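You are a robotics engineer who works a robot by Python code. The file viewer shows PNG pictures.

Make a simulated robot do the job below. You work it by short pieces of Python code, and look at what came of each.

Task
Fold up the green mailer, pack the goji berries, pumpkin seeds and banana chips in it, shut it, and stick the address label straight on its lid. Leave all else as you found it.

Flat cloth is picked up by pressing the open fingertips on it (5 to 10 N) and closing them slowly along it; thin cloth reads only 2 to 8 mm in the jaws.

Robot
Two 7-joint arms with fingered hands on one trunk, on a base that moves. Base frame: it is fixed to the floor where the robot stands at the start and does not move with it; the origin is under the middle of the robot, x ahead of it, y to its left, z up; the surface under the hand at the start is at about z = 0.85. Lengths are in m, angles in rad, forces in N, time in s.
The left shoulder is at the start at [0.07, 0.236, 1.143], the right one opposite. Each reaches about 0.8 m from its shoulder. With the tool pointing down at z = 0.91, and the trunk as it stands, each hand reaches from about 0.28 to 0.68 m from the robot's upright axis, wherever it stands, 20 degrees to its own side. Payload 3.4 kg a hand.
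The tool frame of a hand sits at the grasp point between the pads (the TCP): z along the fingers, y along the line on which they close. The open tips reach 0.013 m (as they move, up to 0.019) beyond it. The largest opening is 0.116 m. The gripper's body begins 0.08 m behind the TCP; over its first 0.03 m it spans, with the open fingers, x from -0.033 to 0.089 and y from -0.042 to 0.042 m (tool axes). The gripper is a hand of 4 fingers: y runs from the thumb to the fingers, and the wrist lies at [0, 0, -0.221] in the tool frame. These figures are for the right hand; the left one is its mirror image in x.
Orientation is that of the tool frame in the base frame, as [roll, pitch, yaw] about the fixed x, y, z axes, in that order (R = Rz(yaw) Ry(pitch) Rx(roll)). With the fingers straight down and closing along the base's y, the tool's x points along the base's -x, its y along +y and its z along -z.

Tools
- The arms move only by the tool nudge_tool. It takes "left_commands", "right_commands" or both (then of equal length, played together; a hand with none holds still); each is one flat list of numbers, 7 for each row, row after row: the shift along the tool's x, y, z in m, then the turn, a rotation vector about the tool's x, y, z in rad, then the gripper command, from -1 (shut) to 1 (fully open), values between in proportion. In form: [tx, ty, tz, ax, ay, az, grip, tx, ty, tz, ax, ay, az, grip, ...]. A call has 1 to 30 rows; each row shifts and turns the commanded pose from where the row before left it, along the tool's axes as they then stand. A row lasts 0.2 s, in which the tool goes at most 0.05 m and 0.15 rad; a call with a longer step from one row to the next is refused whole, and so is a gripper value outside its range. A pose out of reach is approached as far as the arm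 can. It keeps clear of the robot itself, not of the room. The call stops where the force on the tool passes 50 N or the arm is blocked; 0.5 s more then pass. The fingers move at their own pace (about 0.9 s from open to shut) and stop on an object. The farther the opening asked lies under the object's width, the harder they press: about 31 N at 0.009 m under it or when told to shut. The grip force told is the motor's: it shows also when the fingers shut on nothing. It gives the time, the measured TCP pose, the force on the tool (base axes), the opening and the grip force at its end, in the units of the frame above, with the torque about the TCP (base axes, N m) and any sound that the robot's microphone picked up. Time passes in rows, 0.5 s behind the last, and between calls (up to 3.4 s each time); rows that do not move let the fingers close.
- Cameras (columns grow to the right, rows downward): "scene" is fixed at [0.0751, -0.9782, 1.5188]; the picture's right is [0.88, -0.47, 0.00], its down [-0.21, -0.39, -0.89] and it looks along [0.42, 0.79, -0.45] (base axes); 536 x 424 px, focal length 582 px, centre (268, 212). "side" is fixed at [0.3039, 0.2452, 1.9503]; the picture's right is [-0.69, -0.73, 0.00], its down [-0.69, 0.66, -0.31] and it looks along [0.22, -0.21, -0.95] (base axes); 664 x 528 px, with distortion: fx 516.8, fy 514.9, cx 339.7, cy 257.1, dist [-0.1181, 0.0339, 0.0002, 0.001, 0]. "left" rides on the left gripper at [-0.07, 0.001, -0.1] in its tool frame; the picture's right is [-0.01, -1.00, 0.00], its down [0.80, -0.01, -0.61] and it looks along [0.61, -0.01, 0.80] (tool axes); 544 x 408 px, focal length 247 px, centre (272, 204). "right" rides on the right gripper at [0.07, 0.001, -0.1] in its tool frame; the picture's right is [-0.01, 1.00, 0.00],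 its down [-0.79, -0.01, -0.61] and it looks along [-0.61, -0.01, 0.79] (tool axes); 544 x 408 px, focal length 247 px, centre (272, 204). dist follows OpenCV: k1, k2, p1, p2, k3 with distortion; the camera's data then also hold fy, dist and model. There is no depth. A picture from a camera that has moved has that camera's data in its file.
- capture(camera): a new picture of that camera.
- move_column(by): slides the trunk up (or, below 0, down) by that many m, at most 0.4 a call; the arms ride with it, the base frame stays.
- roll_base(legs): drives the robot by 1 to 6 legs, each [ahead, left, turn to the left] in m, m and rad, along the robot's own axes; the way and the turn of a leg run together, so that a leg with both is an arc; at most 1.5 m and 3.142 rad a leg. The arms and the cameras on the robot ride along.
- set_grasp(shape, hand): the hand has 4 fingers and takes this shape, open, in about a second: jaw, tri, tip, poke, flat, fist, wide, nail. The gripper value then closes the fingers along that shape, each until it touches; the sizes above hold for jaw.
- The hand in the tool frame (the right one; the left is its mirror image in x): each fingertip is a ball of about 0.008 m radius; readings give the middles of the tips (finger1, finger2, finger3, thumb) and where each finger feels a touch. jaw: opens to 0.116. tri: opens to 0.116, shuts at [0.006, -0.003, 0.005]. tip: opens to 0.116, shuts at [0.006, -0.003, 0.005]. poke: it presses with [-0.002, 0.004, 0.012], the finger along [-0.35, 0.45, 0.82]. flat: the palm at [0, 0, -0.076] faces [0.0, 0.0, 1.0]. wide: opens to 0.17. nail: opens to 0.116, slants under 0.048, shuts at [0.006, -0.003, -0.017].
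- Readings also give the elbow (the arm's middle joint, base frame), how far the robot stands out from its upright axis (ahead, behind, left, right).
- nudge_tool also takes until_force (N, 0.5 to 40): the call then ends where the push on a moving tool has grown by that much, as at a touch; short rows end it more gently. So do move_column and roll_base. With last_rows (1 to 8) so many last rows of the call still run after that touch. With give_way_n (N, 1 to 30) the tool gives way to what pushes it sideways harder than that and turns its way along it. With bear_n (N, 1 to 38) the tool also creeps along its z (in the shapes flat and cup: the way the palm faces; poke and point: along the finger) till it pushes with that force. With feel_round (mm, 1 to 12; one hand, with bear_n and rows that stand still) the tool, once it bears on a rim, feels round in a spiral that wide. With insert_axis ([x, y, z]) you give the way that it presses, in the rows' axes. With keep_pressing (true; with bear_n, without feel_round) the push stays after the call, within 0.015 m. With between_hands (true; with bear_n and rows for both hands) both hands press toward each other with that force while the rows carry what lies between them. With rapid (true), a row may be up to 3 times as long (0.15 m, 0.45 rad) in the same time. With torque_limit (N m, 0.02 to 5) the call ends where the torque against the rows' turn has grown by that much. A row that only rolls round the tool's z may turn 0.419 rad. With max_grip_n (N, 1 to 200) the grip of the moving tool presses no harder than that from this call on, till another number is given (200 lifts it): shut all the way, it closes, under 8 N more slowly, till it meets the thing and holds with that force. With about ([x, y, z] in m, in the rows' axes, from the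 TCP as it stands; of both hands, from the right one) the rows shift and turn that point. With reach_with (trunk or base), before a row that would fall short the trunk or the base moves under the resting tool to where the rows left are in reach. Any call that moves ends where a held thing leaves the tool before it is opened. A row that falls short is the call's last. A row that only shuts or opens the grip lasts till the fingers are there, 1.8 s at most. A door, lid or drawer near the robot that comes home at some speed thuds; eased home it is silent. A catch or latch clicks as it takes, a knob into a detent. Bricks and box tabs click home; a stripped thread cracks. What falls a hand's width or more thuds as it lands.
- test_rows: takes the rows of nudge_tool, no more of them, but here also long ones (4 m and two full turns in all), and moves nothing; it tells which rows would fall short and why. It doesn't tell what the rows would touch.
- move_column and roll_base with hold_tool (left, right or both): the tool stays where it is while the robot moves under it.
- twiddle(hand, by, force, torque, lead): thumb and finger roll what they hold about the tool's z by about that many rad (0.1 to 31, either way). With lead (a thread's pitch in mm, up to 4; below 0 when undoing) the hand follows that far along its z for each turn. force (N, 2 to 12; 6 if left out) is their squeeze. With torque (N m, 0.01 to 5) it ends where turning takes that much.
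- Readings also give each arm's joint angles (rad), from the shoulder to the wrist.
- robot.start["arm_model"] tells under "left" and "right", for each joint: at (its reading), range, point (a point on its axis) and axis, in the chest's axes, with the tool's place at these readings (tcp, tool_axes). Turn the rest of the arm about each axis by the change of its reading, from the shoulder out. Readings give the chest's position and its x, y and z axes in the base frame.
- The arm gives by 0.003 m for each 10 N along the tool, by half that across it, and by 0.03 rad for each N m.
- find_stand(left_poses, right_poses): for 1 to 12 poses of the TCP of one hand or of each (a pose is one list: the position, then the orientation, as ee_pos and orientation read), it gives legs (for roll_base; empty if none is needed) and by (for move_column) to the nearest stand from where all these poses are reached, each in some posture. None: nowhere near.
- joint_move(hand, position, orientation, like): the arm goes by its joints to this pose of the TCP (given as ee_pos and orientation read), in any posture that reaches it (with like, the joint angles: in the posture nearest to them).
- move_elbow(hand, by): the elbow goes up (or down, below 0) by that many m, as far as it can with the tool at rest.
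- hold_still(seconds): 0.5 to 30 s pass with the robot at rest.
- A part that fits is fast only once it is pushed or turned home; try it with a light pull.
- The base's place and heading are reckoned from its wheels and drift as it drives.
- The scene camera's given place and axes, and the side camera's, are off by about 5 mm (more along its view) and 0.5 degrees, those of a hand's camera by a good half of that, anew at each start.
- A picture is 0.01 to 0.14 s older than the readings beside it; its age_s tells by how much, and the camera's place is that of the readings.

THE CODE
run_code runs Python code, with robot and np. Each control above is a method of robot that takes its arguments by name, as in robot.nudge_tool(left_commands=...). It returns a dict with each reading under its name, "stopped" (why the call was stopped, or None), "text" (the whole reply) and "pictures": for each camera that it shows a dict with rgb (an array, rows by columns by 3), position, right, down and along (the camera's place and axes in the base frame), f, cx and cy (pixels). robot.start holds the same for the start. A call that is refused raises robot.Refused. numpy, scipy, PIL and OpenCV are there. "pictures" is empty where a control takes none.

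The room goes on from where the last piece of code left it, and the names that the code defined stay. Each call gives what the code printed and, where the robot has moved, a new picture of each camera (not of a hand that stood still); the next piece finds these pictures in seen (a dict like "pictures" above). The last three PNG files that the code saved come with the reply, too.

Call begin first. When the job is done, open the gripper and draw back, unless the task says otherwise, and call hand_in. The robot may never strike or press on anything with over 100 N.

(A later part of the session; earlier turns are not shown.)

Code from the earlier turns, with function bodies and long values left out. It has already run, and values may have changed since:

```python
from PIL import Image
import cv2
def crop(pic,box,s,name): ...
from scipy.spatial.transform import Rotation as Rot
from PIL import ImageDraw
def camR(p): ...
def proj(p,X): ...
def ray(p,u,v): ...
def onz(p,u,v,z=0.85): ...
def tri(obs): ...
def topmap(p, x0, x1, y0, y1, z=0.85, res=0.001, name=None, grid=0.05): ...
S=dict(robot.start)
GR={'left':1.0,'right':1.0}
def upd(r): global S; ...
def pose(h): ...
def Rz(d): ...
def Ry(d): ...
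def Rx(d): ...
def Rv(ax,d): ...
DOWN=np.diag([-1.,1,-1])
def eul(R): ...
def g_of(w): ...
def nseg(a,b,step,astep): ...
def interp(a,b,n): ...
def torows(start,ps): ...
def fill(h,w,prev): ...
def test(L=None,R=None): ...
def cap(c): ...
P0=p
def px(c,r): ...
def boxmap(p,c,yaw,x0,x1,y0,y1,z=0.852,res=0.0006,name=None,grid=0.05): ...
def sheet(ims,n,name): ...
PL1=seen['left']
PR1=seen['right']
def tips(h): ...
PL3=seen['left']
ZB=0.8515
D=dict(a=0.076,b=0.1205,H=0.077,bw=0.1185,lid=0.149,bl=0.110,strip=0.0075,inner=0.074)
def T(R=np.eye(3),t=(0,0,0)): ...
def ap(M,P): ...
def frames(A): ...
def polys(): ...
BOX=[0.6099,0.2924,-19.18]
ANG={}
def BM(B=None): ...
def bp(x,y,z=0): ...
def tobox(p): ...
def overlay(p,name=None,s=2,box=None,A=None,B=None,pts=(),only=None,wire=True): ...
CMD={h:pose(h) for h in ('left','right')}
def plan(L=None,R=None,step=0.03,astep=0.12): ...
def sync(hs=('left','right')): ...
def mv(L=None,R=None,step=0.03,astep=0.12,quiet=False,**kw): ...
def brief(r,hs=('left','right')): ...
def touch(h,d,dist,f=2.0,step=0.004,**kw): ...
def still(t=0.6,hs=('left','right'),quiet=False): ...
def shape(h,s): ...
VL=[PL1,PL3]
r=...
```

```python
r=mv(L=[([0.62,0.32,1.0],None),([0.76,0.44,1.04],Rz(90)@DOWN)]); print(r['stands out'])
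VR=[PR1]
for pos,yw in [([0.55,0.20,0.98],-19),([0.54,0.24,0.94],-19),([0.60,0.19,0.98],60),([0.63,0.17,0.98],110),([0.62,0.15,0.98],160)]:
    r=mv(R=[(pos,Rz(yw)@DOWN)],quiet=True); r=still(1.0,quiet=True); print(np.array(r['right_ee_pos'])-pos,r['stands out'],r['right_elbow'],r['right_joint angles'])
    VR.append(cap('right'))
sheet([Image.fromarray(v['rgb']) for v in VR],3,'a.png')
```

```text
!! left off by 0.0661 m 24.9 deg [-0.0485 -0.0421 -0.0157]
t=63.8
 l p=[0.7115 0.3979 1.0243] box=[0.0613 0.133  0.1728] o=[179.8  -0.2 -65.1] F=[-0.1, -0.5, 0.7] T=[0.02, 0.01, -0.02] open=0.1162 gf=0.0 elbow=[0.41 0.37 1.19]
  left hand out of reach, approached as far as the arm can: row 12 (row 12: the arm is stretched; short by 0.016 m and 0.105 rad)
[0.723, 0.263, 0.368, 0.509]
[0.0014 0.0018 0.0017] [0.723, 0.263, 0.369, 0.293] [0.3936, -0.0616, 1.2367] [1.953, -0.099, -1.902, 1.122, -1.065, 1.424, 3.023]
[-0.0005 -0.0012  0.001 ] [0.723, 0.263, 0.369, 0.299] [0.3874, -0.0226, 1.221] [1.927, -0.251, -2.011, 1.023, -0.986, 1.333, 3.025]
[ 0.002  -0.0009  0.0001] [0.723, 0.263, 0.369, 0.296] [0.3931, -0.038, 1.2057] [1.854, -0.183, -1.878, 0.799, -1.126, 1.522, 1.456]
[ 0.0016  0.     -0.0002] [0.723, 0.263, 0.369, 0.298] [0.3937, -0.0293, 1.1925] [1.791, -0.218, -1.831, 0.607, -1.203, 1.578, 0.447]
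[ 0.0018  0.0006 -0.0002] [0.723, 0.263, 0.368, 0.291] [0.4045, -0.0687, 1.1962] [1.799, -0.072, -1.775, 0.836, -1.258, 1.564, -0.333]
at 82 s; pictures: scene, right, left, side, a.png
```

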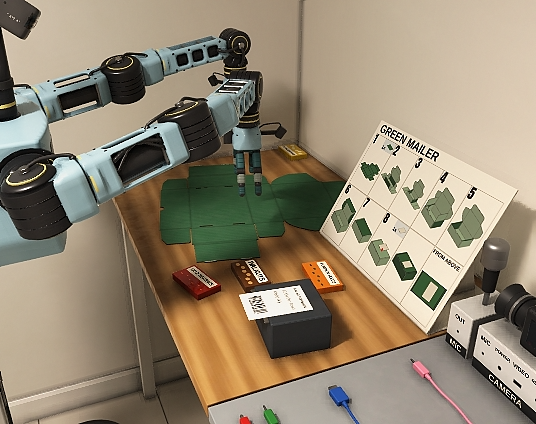

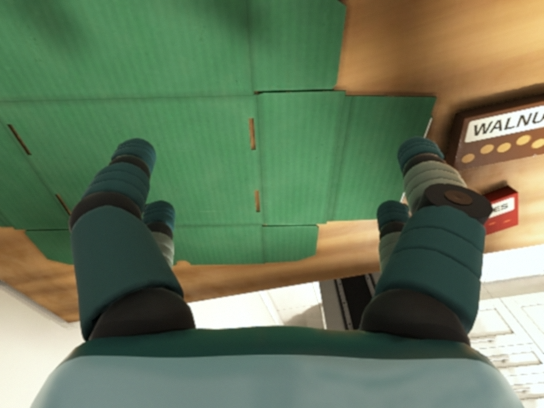

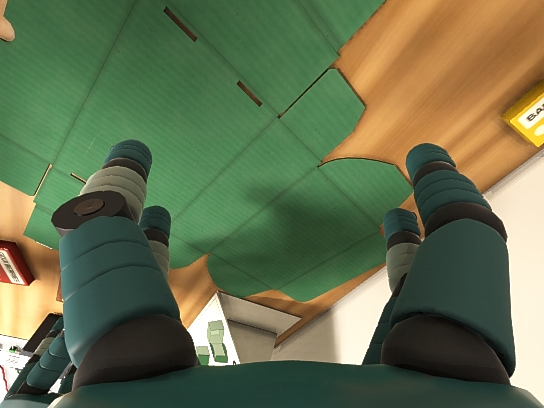

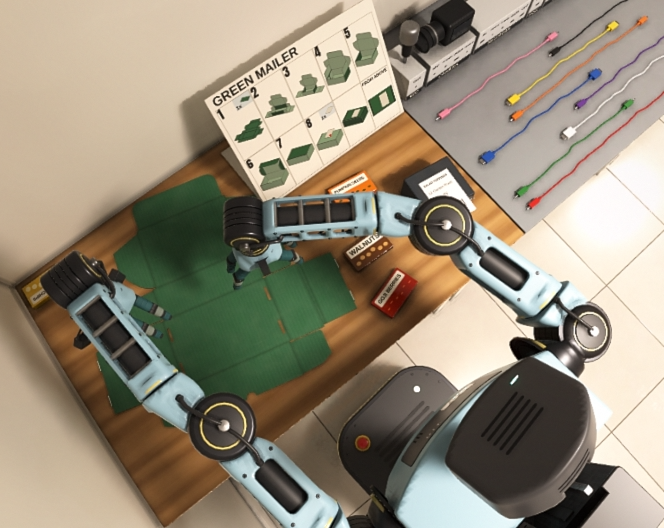

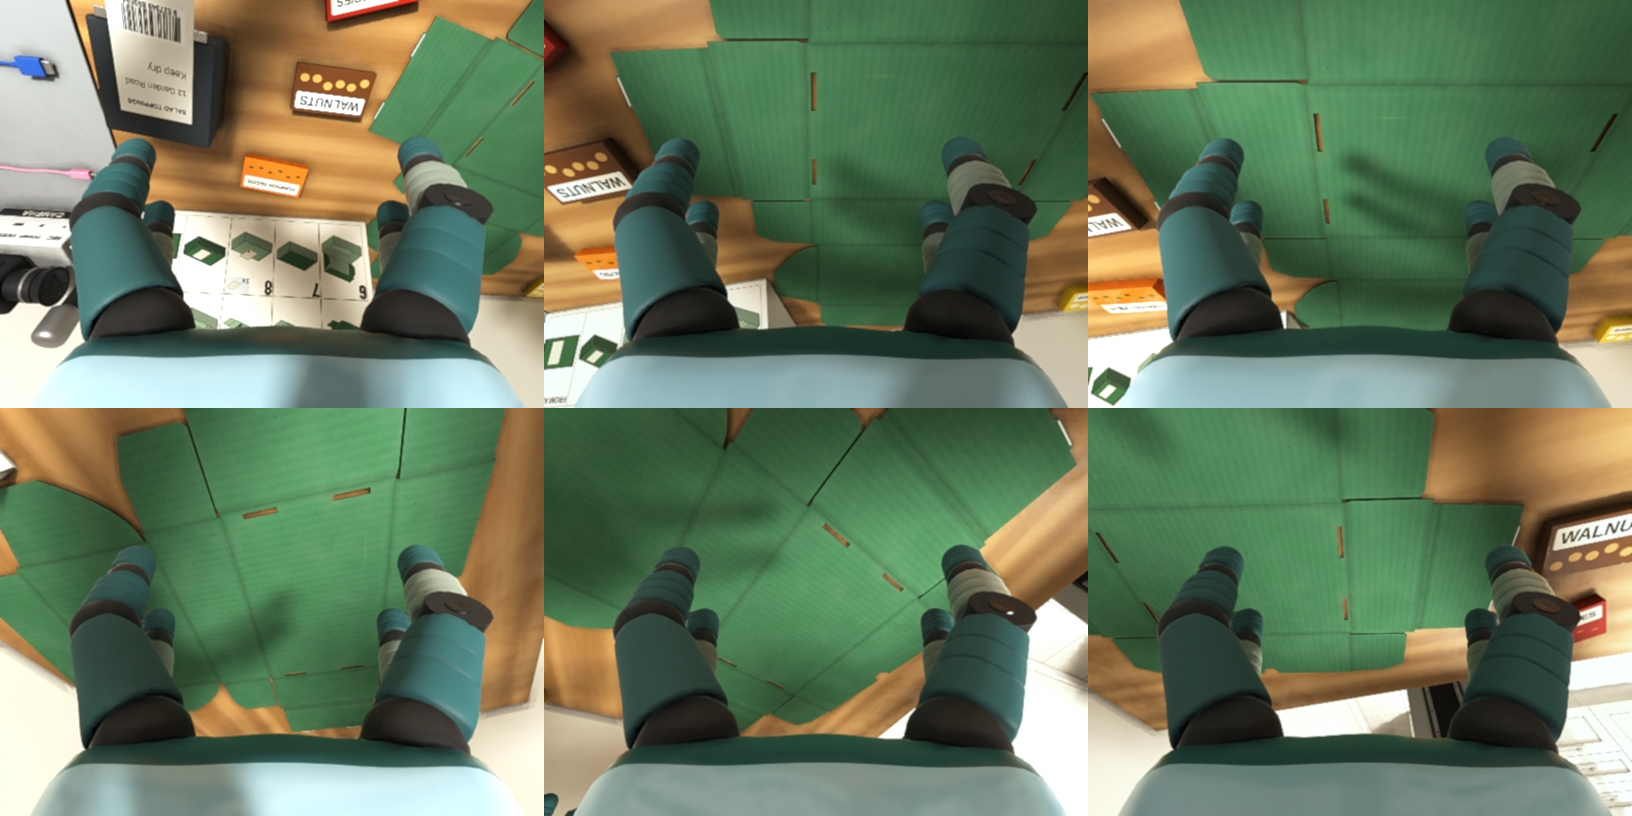

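```python
from scipy.optimize import least_squares
VL.append(seen['left'])
def rect(p,M,x0,x1,y0,y1,res=0.0005):
    xs=np.arange(x0,x1,res); ys=np.arange(y0,y1,res); X,Y=np.meshgrid(xs,ys,indexing='ij')
    W=ap(M,np.stack([X,Y,np.full_like(X,0.001)],-1)); uv=proj(p,W).astype(np.float32)-0.5
    return cv2.remap(p['rgb'],uv[...,0],uv[...,1],cv2.INTER_LINEAR).astype(float),X,Y
def slots(p,B=None):
    out=[]
    for sx in (1,-1):
        for sy in (1,-1):
            im,X,Y=rect(p,BM(B),sx*.04-.03,sx*.04+.03,sy*.114-.016,sy*.114+.016)
            g=im[...,1]-im[...,0]; ref=np.median(g); m=(g<ref*0.45).astype(np.uint8)
            n,lab,st,cen=cv2.connectedComponentsWithStats(m)
            for i in range(1,n):
                if 56<st[i,3]<72 and st[i,2]<16:
                    k=lab==i; c=np.array([(X[k].min()+X[k].max())/2,Y[k].mean(),0.001]); out.append((sx,sy,proj(p,ap(BM(B),c)),c,st[i,2:4]))
    return out
OB=[]
for h,V in (('left',VL),('right',VR)):
    for i,p in enumerate(V):
        for o in slots(p): OB.append((h,p,*o[:3])); print(h,i,o[0],o[1],o[3],o[4])
```

```text
left 0 1 1 [0.0335 0.1177 0.001 ] [12 65]
left 0 1 -1 [ 0.0325 -0.1133  0.001 ] [11 65]
left 0 -1 1 [-0.0485  0.1182  0.001 ] [14 67]
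left 0 -1 -1 [-0.0495 -0.1133  0.001 ] [13 65]
left 1 1 1 [0.035  0.1179 0.001 ] [10 65]
left 1 1 -1 [ 0.0345 -0.1152  0.001 ] [10 65]
left 2 1 1 [0.034  0.1175 0.001 ] [11 65]
left 2 1 -1 [ 0.0335 -0.1138  0.001 ] [11 65]
left 2 -1 1 [-0.0482  0.1179  0.001 ] [12 66]
left 2 -1 -1 [-0.0485 -0.114   0.001 ] [11 65]
left 3 1 1 [0.0338 0.123  0.001 ] [15 64]
left 3 1 -1 [ 0.0335 -0.1091  0.001 ] [11 65]
left 3 -1 1 [-0.0482  0.1235  0.001 ] [15 66]
left 3 -1 -1 [-0.0487 -0.1088  0.001 ] [12 66]
left 4 1 -1 [ 0.036 -0.115  0.001] [11 63]
left 4 -1 1 [-0.0452  0.1163  0.001 ] [12 66]
left 4 -1 -1 [-0.0457 -0.115   0.001 ] [11 64]
left 5 1 -1 [ 0.0398 -0.1113  0.001 ] [ 8 60]
left 5 -1 -1 [-0.0422 -0.111   0.001 ] [11 62]
left 6 1 1 [0.0383 0.124  0.001 ] [12 62]
left 6 1 -1 [ 0.0385 -0.108   0.001 ] [11 65]
left 6 -1 1 [-0.0432  0.124   0.001 ] [12 66]
left 6 -1 -1 [-0.0435 -0.1077  0.001 ] [11 65]
left 8 1 1 [0.0405 0.1203 0.001 ] [12 65]
left 8 -1 1 [-0.0415  0.1207  0.001 ] [12 65]
right 0 1 -1 [ 0.0368 -0.1094  0.001 ] [15 64]
right 1 1 1 [0.0355 0.1189 0.001 ] [12 63]
right 1 1 -1 [ 0.0345 -0.1062  0.001 ] [12 61]
right 1 -1 -1 [-0.0445 -0.106   0.001 ] [11 63]
right 2 1 -1 [ 0.0353 -0.1057  0.001 ] [11 62]
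right 2 -1 1 [-0.043   0.1196  0.001 ] [10 61]
right 2 -1 -1 [-0.044  -0.1052  0.001 ] [11 63]
right 3 1 1 [0.0338 0.1148 0.001 ] [14 58]
right 3 1 -1 [ 0.033  -0.1086  0.001 ] [11 63]
right 3 -1 1 [-0.0455  0.1158  0.001 ] [13 59]
right 3 -1 -1 [-0.046  -0.1082  0.001 ] [12 63]
right 4 1 -1 [ 0.037  -0.1104  0.001 ] [12 63]
right 4 -1 1 [-0.0412  0.1128  0.001 ] [14 58]
right 4 -1 -1 [-0.0425 -0.1101  0.001 ] [13 63]
right 5 1 1 [0.0408 0.1114 0.001 ] [11 60]
right 5 1 -1 [ 0.0395 -0.1116  0.001 ] [12 63]
right 5 -1 -1 [-0.0395 -0.1114  0.001 ] [13 63]
at 82 s; pictures: none, as the robot has not moved
```

```python
def corr(p,x):
    q=dict(p); Rc=camR(p); q['position']=p['position']+np.array(x[:3])@Rc
    Rn=Rot.from_rotvec(x[3:6]).as_matrix()@Rc; q['right'],q['down'],q['along']=Rn; return q
def res(x):
    B=x[12:15]; out=[]
    for h,p,sx,sy,uv in OB:
        q=corr(p,x[0:6] if h=='left' else x[6:12])
        out+=list((proj(q,ap(BM(B),[sx*x[15],sy*x[16],0.0003]))-uv)/0.7)
    out+=list(x[0:3]/0.003)+list(x[3:6]/0.006)+list(x[6:9]/0.003)+list(x[9:12]/0.006)
    return np.array(out)
x0=np.r_[np.zeros(12),BOX,0.04,0.114]
s=least_squares(res,x0,loss='soft_l1'); x=s.x; print(x, np.sqrt(np.mean(res(x)[:-12]**2))*0.7)
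CAL={'left':x[:6],'right':x[6:12],'side':np.zeros(6),'scene':np.zeros(6)}
BOX=list(x[12:15])
overlay(corr(seen['left'],CAL['left']),'a.png',2.2,pts=tips('left')); overlay(corr(seen['right'],CAL['right']),'b.png',2.2,pts=tips('right'))
overlay(corr(VL[6],CAL['left']),'c.png',2.5)
```

```text
[ -0.0035  -0.0021   0.002   -0.005   -0.0033   0.0075  -0.0029   0.0001  -0.0029   0.007   -0.0033   0.0103   0.6079   0.2988 -18.809    0.0404   0.1142] 0.7342288325004016
at 82 s; pictures: a.png, b.png, c.png
```

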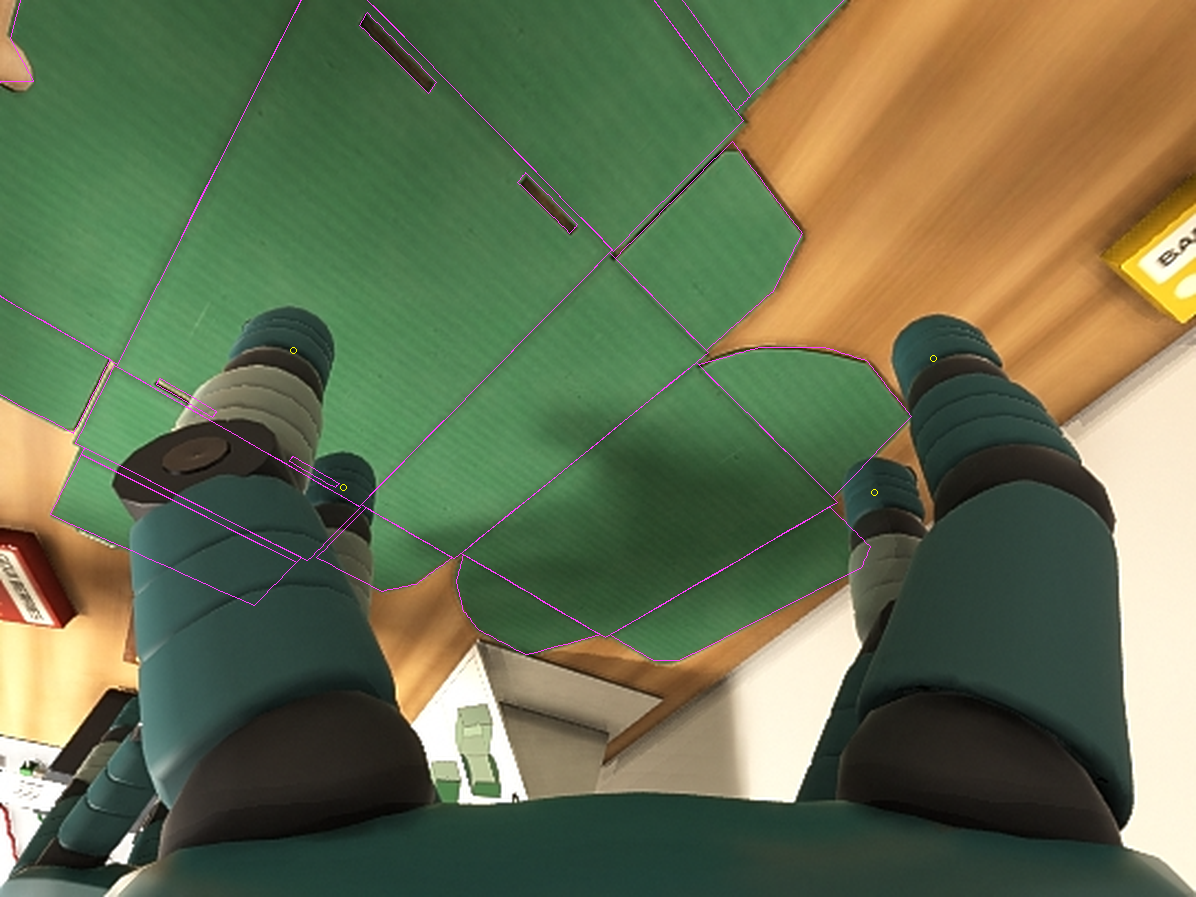

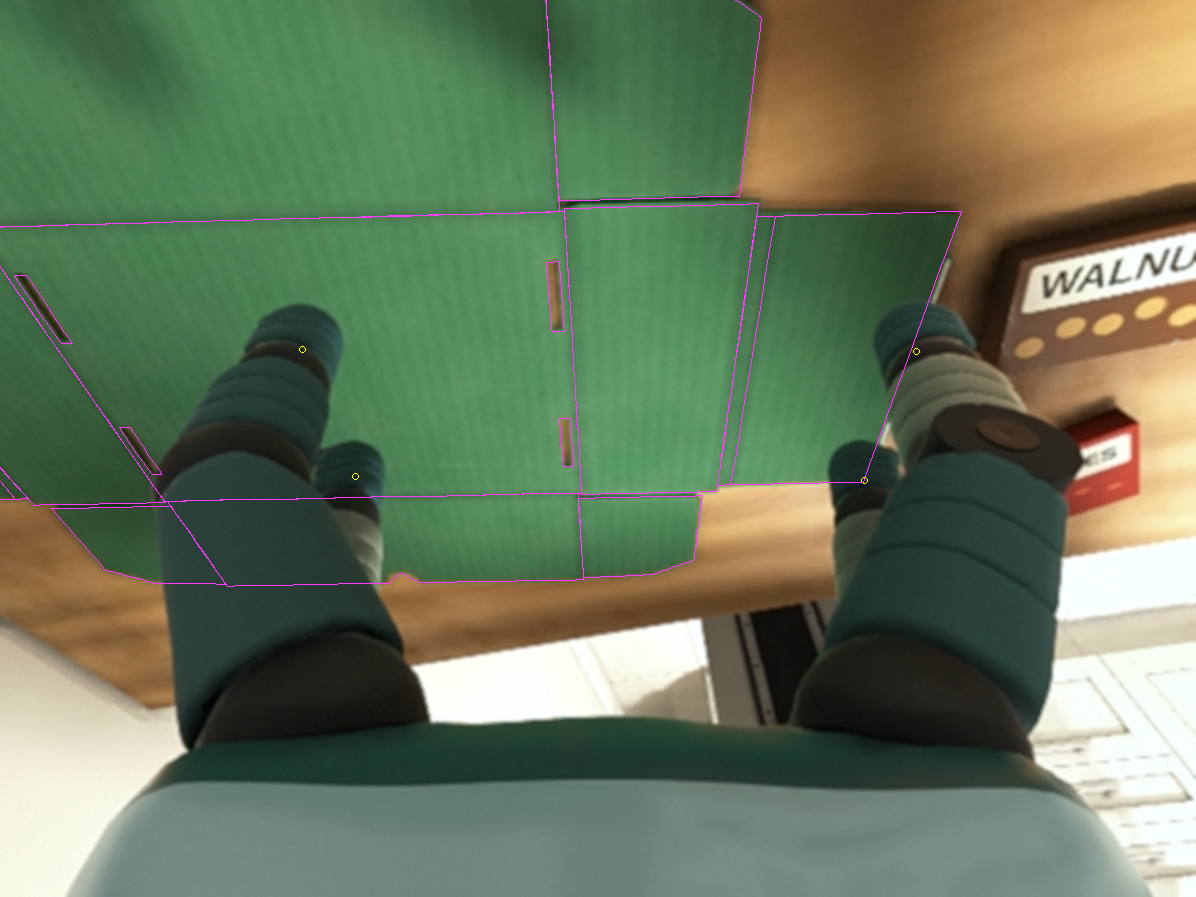

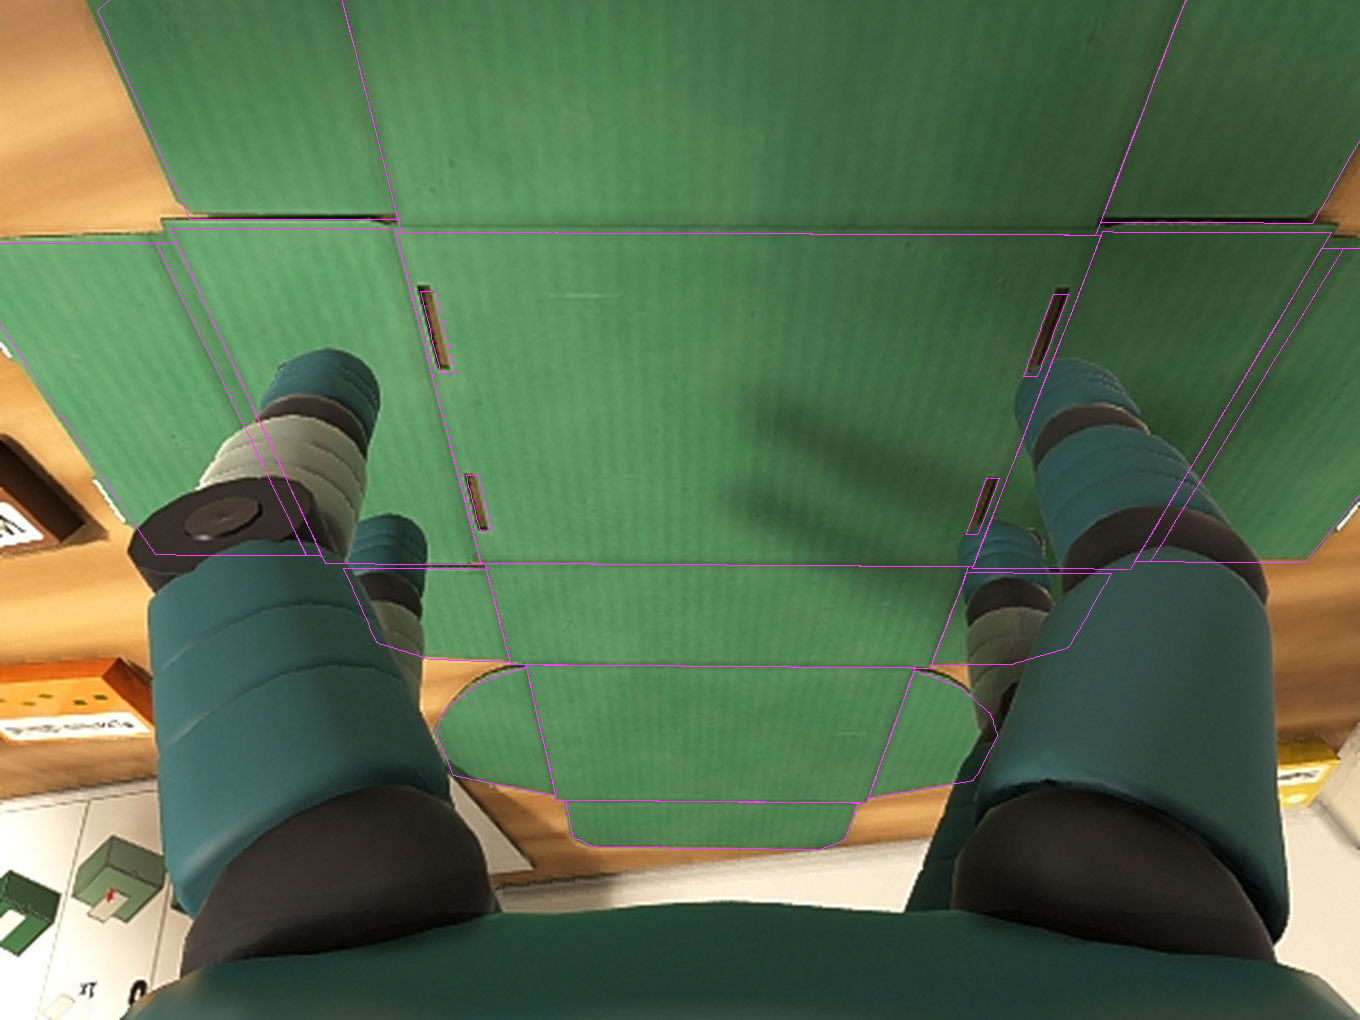

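```python
WC={'side':T(Rz(BOX[2]+19.18),(BOX[0],BOX[1],0))@T(t=(-0.6099,-0.2924,0)),'scene':np.eye(4)}
def fixcam(c,p):
    if c in WC:
        q=corr(p,CAL[c]); M=WC[c]; q['position']=ap(M,q['position'])
        for k in ('right','down','along'): q[k]=M[:3,:3]@q[k]
        return q
    return corr(p,CAL[c])
def cap(c): return fixcam(c,robot.capture(camera=c)['pictures'][c])
def sn(c): return fixcam(c,seen[c])
SIDE0=fixcam('side',P0)
topmap(SIDE0,0.28,0.78,-0.42,0.12,z=0.866,res=0.0005,name='a.png')
overlay(sn('scene'),'b.png',4,box=(90,120,400,330),pts=list(tips('right'))+list(tips('left')))
overlay(sn('side'),'c.png',3,box=(0,150,430,450),pts=list(tips('right'))+list(tips('left')))
for uv in [(163,526),(300,430),(523,235),(14,288),(222,141)]: print(onz(SIDE0,*uv))
```

```text
[0.3916 0.6484 0.85  ]
[0.3462 0.3197 0.85  ]
[ 0.3132 -0.3393  0.85  ]
[1.021  0.6038 0.85  ]
[0.9787 0.0105 0.85  ]
at 82 s; pictures: a.png, b.png, c.png
```

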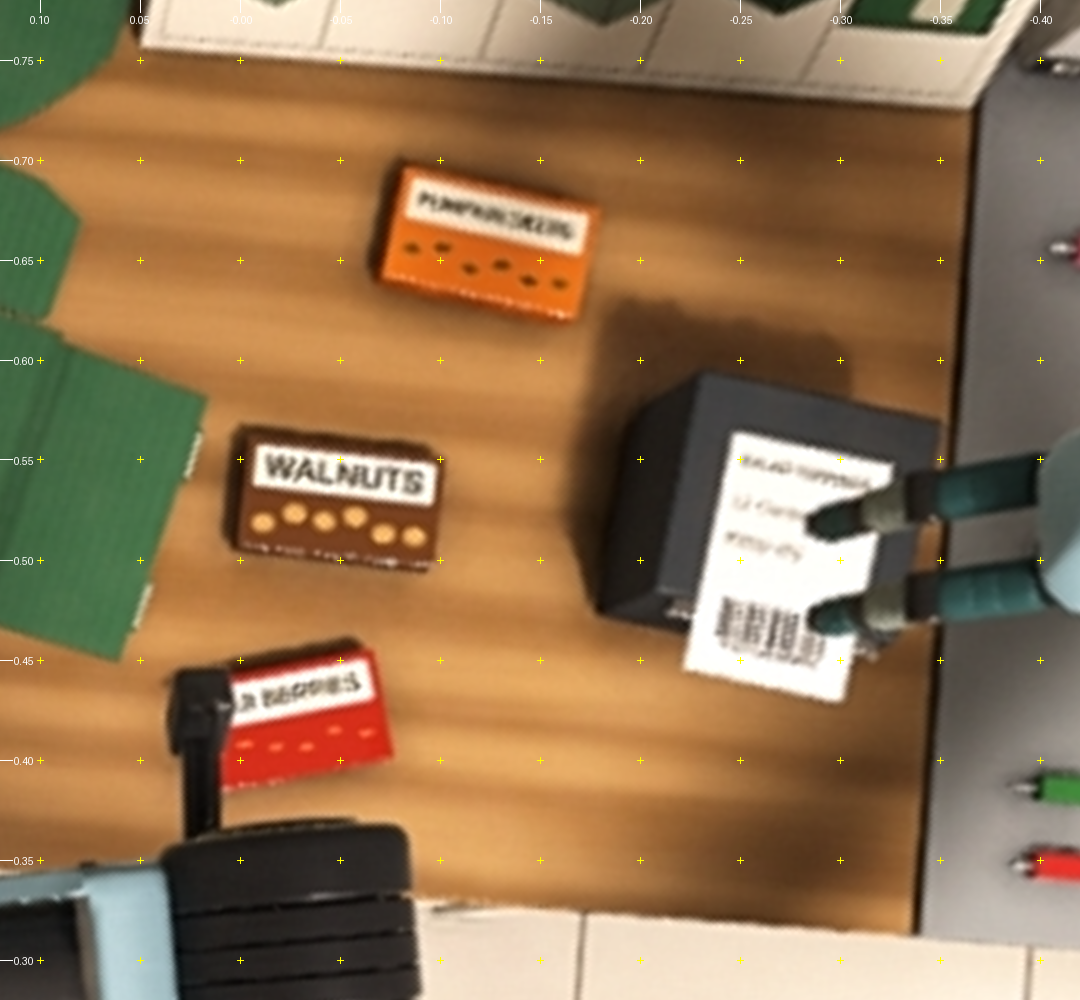

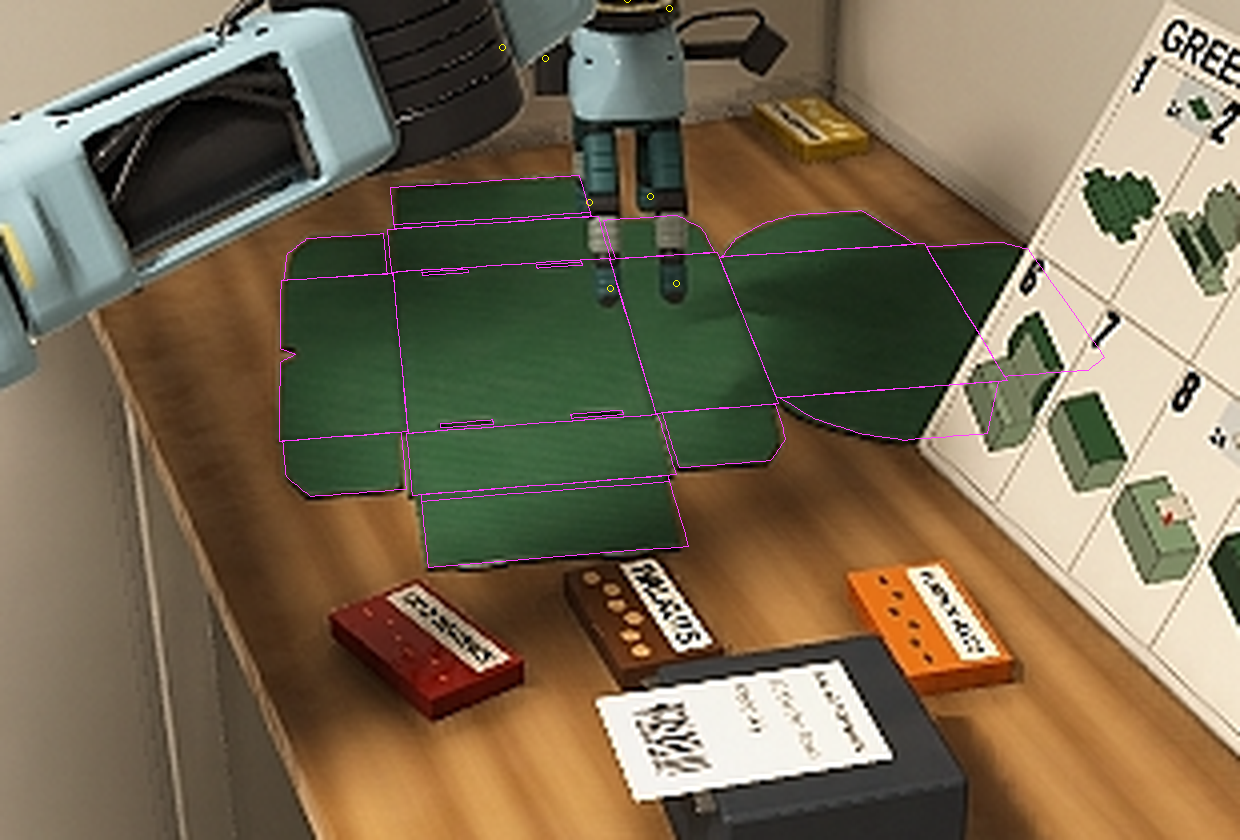

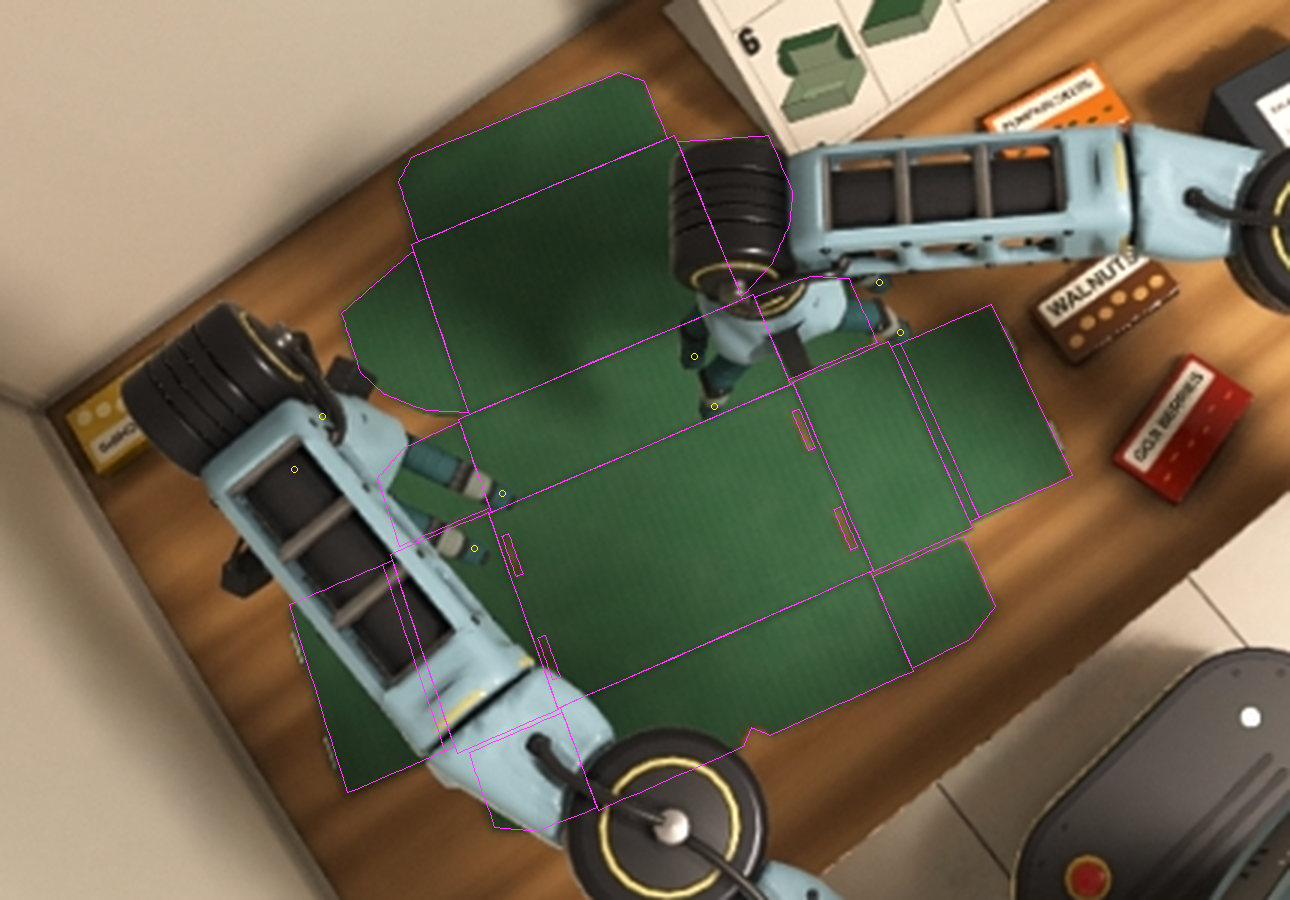

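```python
def BR(yaw=0): return Rz(BOX[2]+yaw)@DOWN
r=mv(R=[([0.48,-0.08,1.0],Rz(160)@DOWN)],quiet=True)
r=mv(L=[(bp(0,0,0.12),BR(90)),(bp(0,0,0.10),BR(0)),(bp(0,0,0.022),BR(0))])
r=mv(L=[(None,None)],bear_n=6,quiet=True) if False else touch('left',[0,0,-1],0.02,4.0,step=0.002)
p0,R0=CMD['left']
r=mv(L=[(p0-[0,0,0.0015],R0)]); still(0.6,['left'])
```

```text
t=90.5
 l p=[0.6049 0.3006 0.873 ] box=[-0.0034  0.0008  0.0215] o=[179.9   0.2 161.2] F=[0.2, 0.6, 0.8] T=[0.03, -0.01, -0.02] open=0.1162 gf=0.1 elbow=[0.37 0.5  1.14]
t=92.5 STOP:stopped in row 7 (left hand): the force on the tool changed by as much as was asked; the commanded pose now lies on the row's line, as far along as th
 l p=[0.6051 0.2988 0.8651] box=[-0.0026 -0.0009  0.0136] o=[179.9   0.2 161.2] F=[-1.1, 0.0, 1.9] T=[-0.03, 0.01, -0.03] open=0.1162 gf=0.1 elbow=[0.37 0.5  1.13]
  left_touch: [[-0.0193, 0.0659, 0.0122], [0.0193, 0.0662, 0.0118], [0.0188, -0.0658, 0.0119], [-0.0185, -0.066, 0.012]]
t=92.9
 l p=[0.605  0.2986 0.8649] box=[-0.0026 -0.0011  0.0134] o=[179.9   0.2 161.3] F=[0.2, 0.7, 3.4] T=[-0.08, 0.05, 0.02] open=0.1160 gf=0.0 elbow=[0.37 0.5  1.13]
  left_touch: [[-0.0193, 0.0661, 0.0117], [0.0191, 0.0655, 0.0116], [0.0189, -0.0661, 0.0105], [-0.0186, -0.0663, 0.0104]]
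t=93.5
 l p=[0.6049 0.2983 0.8651] box=[-0.0026 -0.0014  0.0136] o=[179.9   0.2 161.3] F=[-0.2, -0.1, 3.1] T=[-0.08, 0.04, 0.0] open=0.1152 gf=0.0 elbow=[0.37 0.5  1.13]
  left_mean force: [0.2, 0.36, 3.46]
  left_touch: [[-0.0189, 0.066, 0.0114], [0.0191, 0.0666, 0.0125], [0.0196, -0.0663, 0.0107], [-0.0184, -0.0651, 0.0118]]
  right_mean force: [-0.3, -0.61, -0.22]
at 94 s; pictures: scene, right, left, side
```

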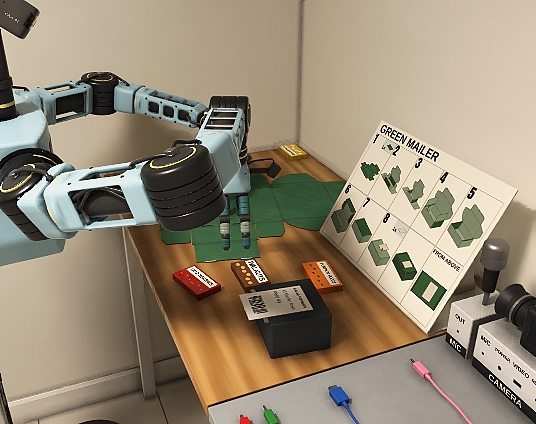

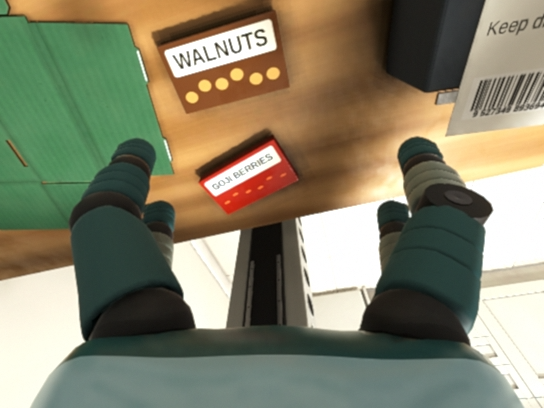

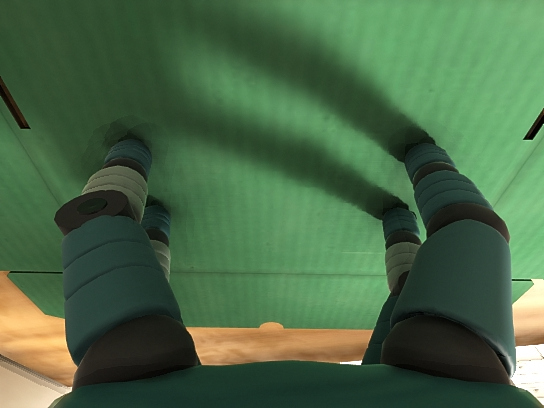

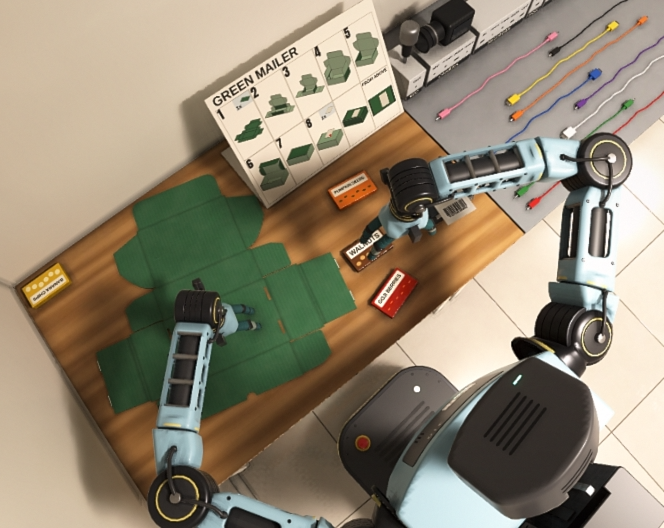

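```python
p0,R0=CMD['left']; pa,Ra=pose('left')
r=mv(L=[(p0+[-0.004,0.014,0],Rz(2)@R0),(p0+[-0.06,0.022,0],Rz(14.3)@R0)],step=0.006,astep=0.025,bear_n=6)
pb,Rb=pose('left'); print(r['stands out'])
def carry(pa,Ra,pb,Rb):
    global BOX
    dy=np.degrees(Rot.from_matrix(Rb@Ra.T).as_rotvec()[2]); c=Rz(dy)@(np.array([BOX[0],BOX[1],0])-pa*[1,1,0])+pb*[1,1,0]
    BOX=[c[0],c[1],BOX[2]+dy]; print('BOX',np.round(BOX,4))
carry(pa,Ra,pb,Rb)
overlay(cap('side'),'a.png',3,box=(0,150,430,500))
```

```text
t=96.7
 l p=[0.5472 0.3216 0.8649] box=[-0.0648  0.0021  0.0134] o=[-180.     0.4  175.5] F=[2.8, -0.2, 5.4] T=[-0.02, 0.0, -0.02] open=0.1152 gf=0.1 elbow=[0.34 0.54 1.13]
  left_touch: [[-0.019, 0.0651, 0.0119], [0.019, 0.0658, 0.0106], [0.0199, -0.0666, 0.0115], [-0.0174, -0.0655, 0.012]]
[0.574, 0.263, 0.49, 0.515]
BOX [ 0.55    0.3228 -4.6577]
at 97 s; pictures: scene, left, side, a.png
```

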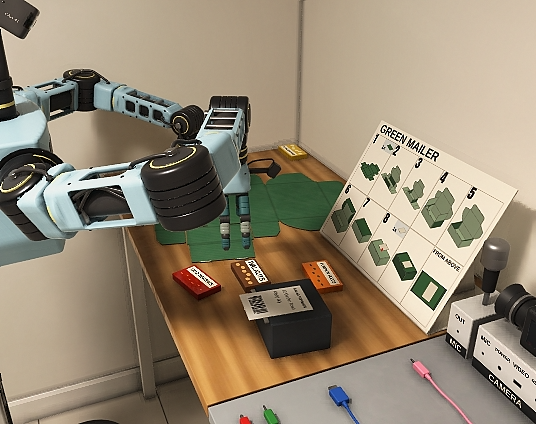

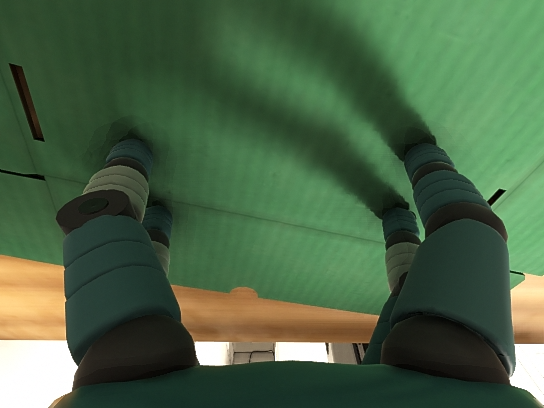

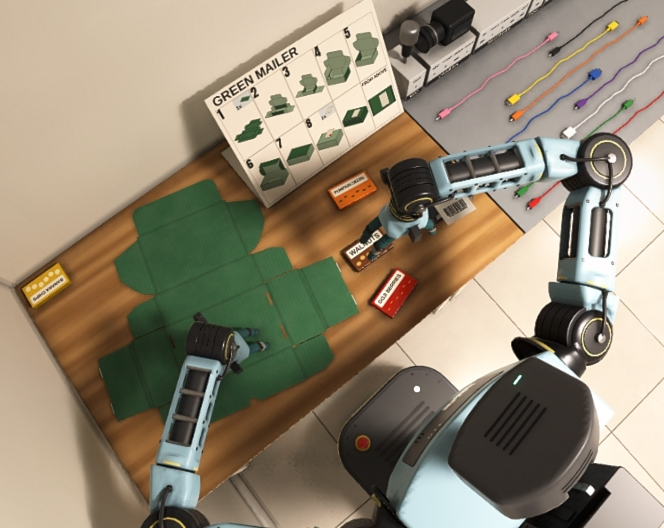

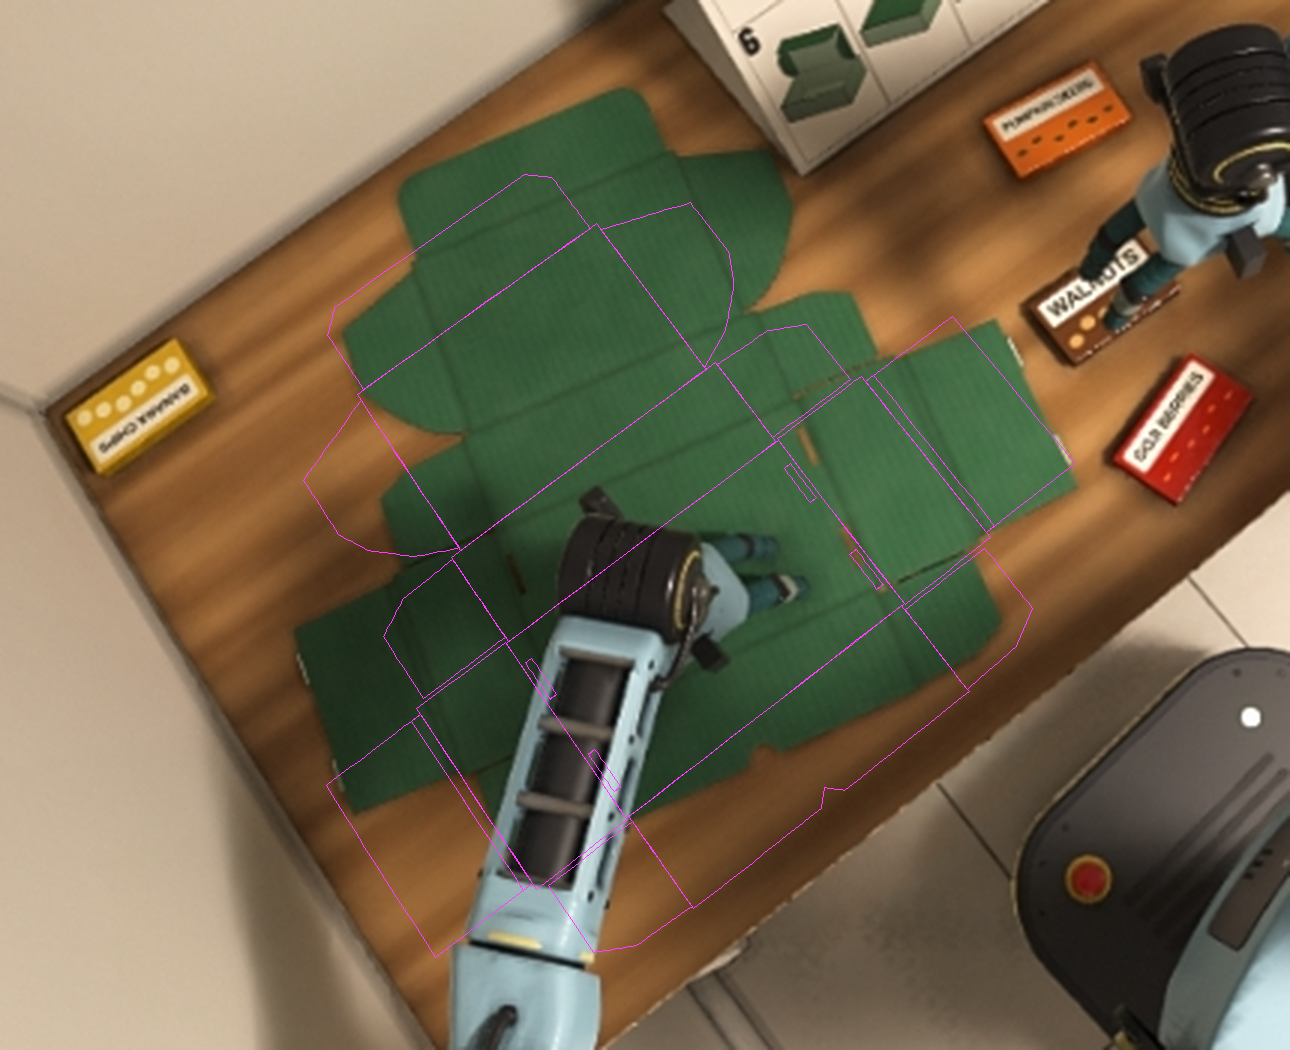

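```python
from scipy.spatial import cKDTree
def gmask(rgb):
    hsv=cv2.cvtColor(rgb,cv2.COLOR_RGB2HSV).astype(int); H,Sa,V=hsv[...,0],hsv[...,1],hsv[...,2]
    return (H>38)&(H<78)&(Sa>55)&(V>22), (H>6)&(H<24)&(Sa>85)&(V>35)
def edgepts(p,roi=None):
    g,w=gmask(p['rgb']); k=np.ones((5,5),np.uint8)
    g=cv2.morphologyEx(g.astype(np.uint8),cv2.MORPH_OPEN,np.ones((2,2),np.uint8)); w=cv2.morphologyEx(w.astype(np.uint8),cv2.MORPH_OPEN,np.ones((3,3),np.uint8))
    f=p['rgb'].astype(np.float32); d=cv2.GaussianBlur((f[...,1]-f[...,0])/(f[...,1]+f[...,0]+10),(0,0),0.6)
    near=(cv2.dilate(g,k)>0)&(cv2.dilate(w,k)>0); pts=[]
    for ax in (0,1):
        a=d[:-1] if ax==0 else d[:,:-1]; b=d[1:] if ax==0 else d[:,1:]; n=near[:-1] if ax==0 else near[:,:-1]
        r_,c_=np.nonzero((a*b<0)&n); t=a[r_,c_]/(a[r_,c_]-b[r_,c_])
        pts.append(np.c_[c_+0.5+(t if ax==1 else 0),r_+0.5+(t if ax==0 else 0)])
    return np.vstack(pts)
PQ=polys()
def segs(p,B,A):
    F=frames(A); M=BM(B); a=[];b=[]
    for k,q in PQ:
        W=ap(M@F[k],q); W2=np.roll(W,-1,0)
        for t0,t1 in ((0,.5),(.5,1)): a.append(W+(W2-W)*t0); b.append(W+(W2-W)*t1)
    a=np.vstack(a);b=np.vstack(b); ok=((a-p['position'])@p['along']>0.02)&((b-p['position'])@p['along']>0.02)
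    return proj(p,a[ok]),proj(p,b[ok])
def sdist(P,a,b):
    d=b-a; t=np.clip(((P[:,None]-a)*d).sum(-1)/((d*d).sum(-1)+1e-9),0,1)
    return np.linalg.norm(P[:,None]-(a+t[...,None]*d),axis=-1).min(1)
def fit(ps,free=(),pose_=True,gates=(25,10,4),setit=True):
    global BOX
    E=[edgepts(p) for p in ps]; E=[e[::max(1,len(e)//500)] for e in E]
    x=np.r_[BOX[0]*1000,BOX[1]*1000,BOX[2],[ANG.get(k,0) for k in free]]; x00=x.copy()
    def un(x): return ([x[0]/1000,x[1]/1000,x[2]] if pose_ else BOX),{**ANG,**dict(zip(free,x[3:]))}
    for g in gates:
        B,A=un(x); Es=[e[sdist(e,*segs(p,B,A))<g] for p,e in zip(ps,E)]
        def rs(x):
            B,A=un(x); return np.concatenate([sdist(e,*segs(p,B,A)) for p,e in zip(ps,Es)]+[(x-x00)*0.02])
        s=least_squares(rs,x,loss='cauchy',f_scale=g/4,diff_step=None,max_nfev=40); x=s.x
    B,A=un(x); print('fit',np.round(B,4),{k:round(A[k],1) for k in free},'n',[len(e) for e in Es],'of',[len(e) for e in E],'med %.2f'%np.median(np.abs(s.fun)))
    if setit: BOX=list(B); ANG.update(A)
BOX=[0.597,0.30,-18]
fit([sn('side')]); overlay(sn('side'),'a.png',3,box=(0,150,430,500))
```

```text
fit [  0.5952   0.3045 -18.1704] {} n [583] of [589] med 0.16
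at 97 s; pictures: a.png
```

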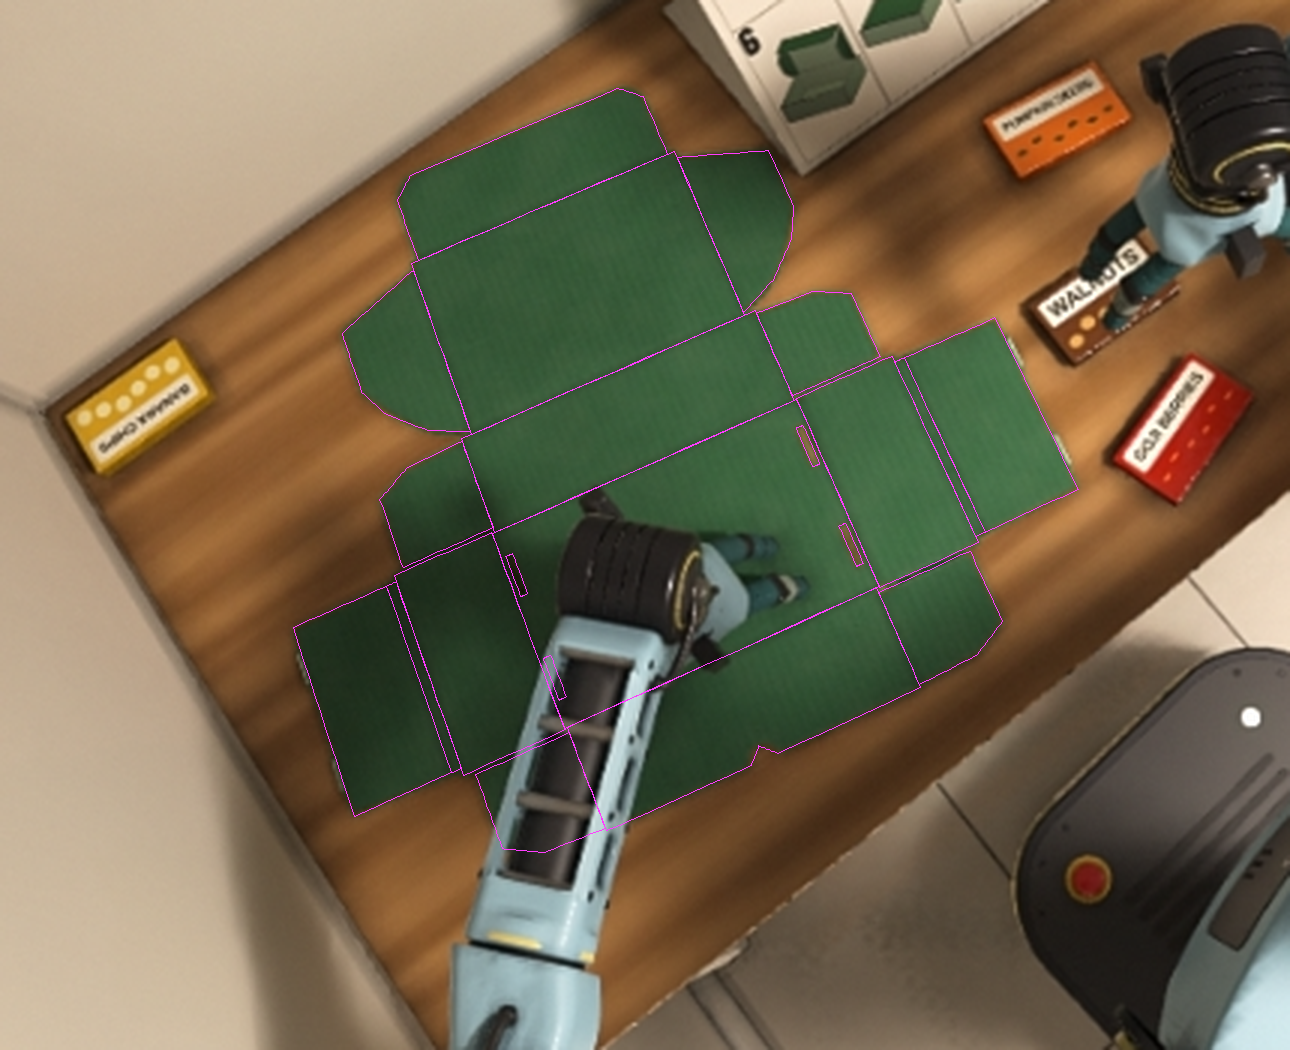

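```python
r=mv(L=[(CMD['left'][0]+[0,0,0.03],None),(bp(0.04,0.03,0.04),BR(0))],quiet=True)
shape('right','nail')
r=mv(R=[([0.40,0.095,0.93],Rz(85)@DOWN,g_of(0.04))]); print(r['right_fingertips'])
r=mv(R=[([0.40,0.095,0.862],None)],quiet=True)
r=touch('right',[0,0,-1],0.03,2.5,step=0.002); print(tips('right'))
r=still(0.6,['right']); print(r['right_fingertips'])
```

```text
t=102.0
 r p=[0.4012 0.0987 0.9285] box=[-0.1202 -0.256   0.077 ] o=[179.9  -0.5 -95.3] F=[0.8, -0.2, -0.3] T=[0.01, 0.01, -0.01] open=0.0391 gf=0.0 elbow=[ 0.38 -0.19  1.24]
[[0.0193, 0.0255, -0.0157], [-0.0194, 0.0265, -0.0155], [-0.0196, -0.0265, -0.0164], [0.0193, -0.0259, -0.0163]]
t=105.6 STOP:stopped in row 10 (right hand): the force on the tool changed by as much as was asked; the commanded pose now lies on the row's line, as far along as 
 r p=[0.4021 0.0974 0.8434] box=[-0.1189 -0.257  -0.0081] o=[179.9  -0.4 -95.2] F=[-1.1, 0.7, 0.4] T=[0.0, 0.0, -0.02] open=0.0392 gf=0.1 elbow=[ 0.4  -0.17  1.2 ]
[[0.375  0.0806 0.8593]
 [0.3775 0.1192 0.8588]
 [0.4303 0.1146 0.8596]
 [0.4262 0.0759 0.8598]]
t=106.2
 r p=[0.4021 0.0973 0.8435] box=[-0.1189 -0.2571 -0.008 ] o=[179.9  -0.4 -95.2] F=[-0.1, 0.3, -0.5] T=[0.03, -0.02, 0.01] open=0.0392 gf=0.0 elbow=[ 0.4  -0.17  1.2 ]
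  left_mean force: [0.04, 0.04, 0.39]
  right_mean force: [0.01, 0.28, 0.02]
[[0.0193, 0.0255, -0.0157], [-0.0194, 0.0265, -0.0155], [-0.0196, -0.0265, -0.0164], [0.0193, -0.0259, -0.0163]]
at 106 s; pictures: scene, right, left, side
```

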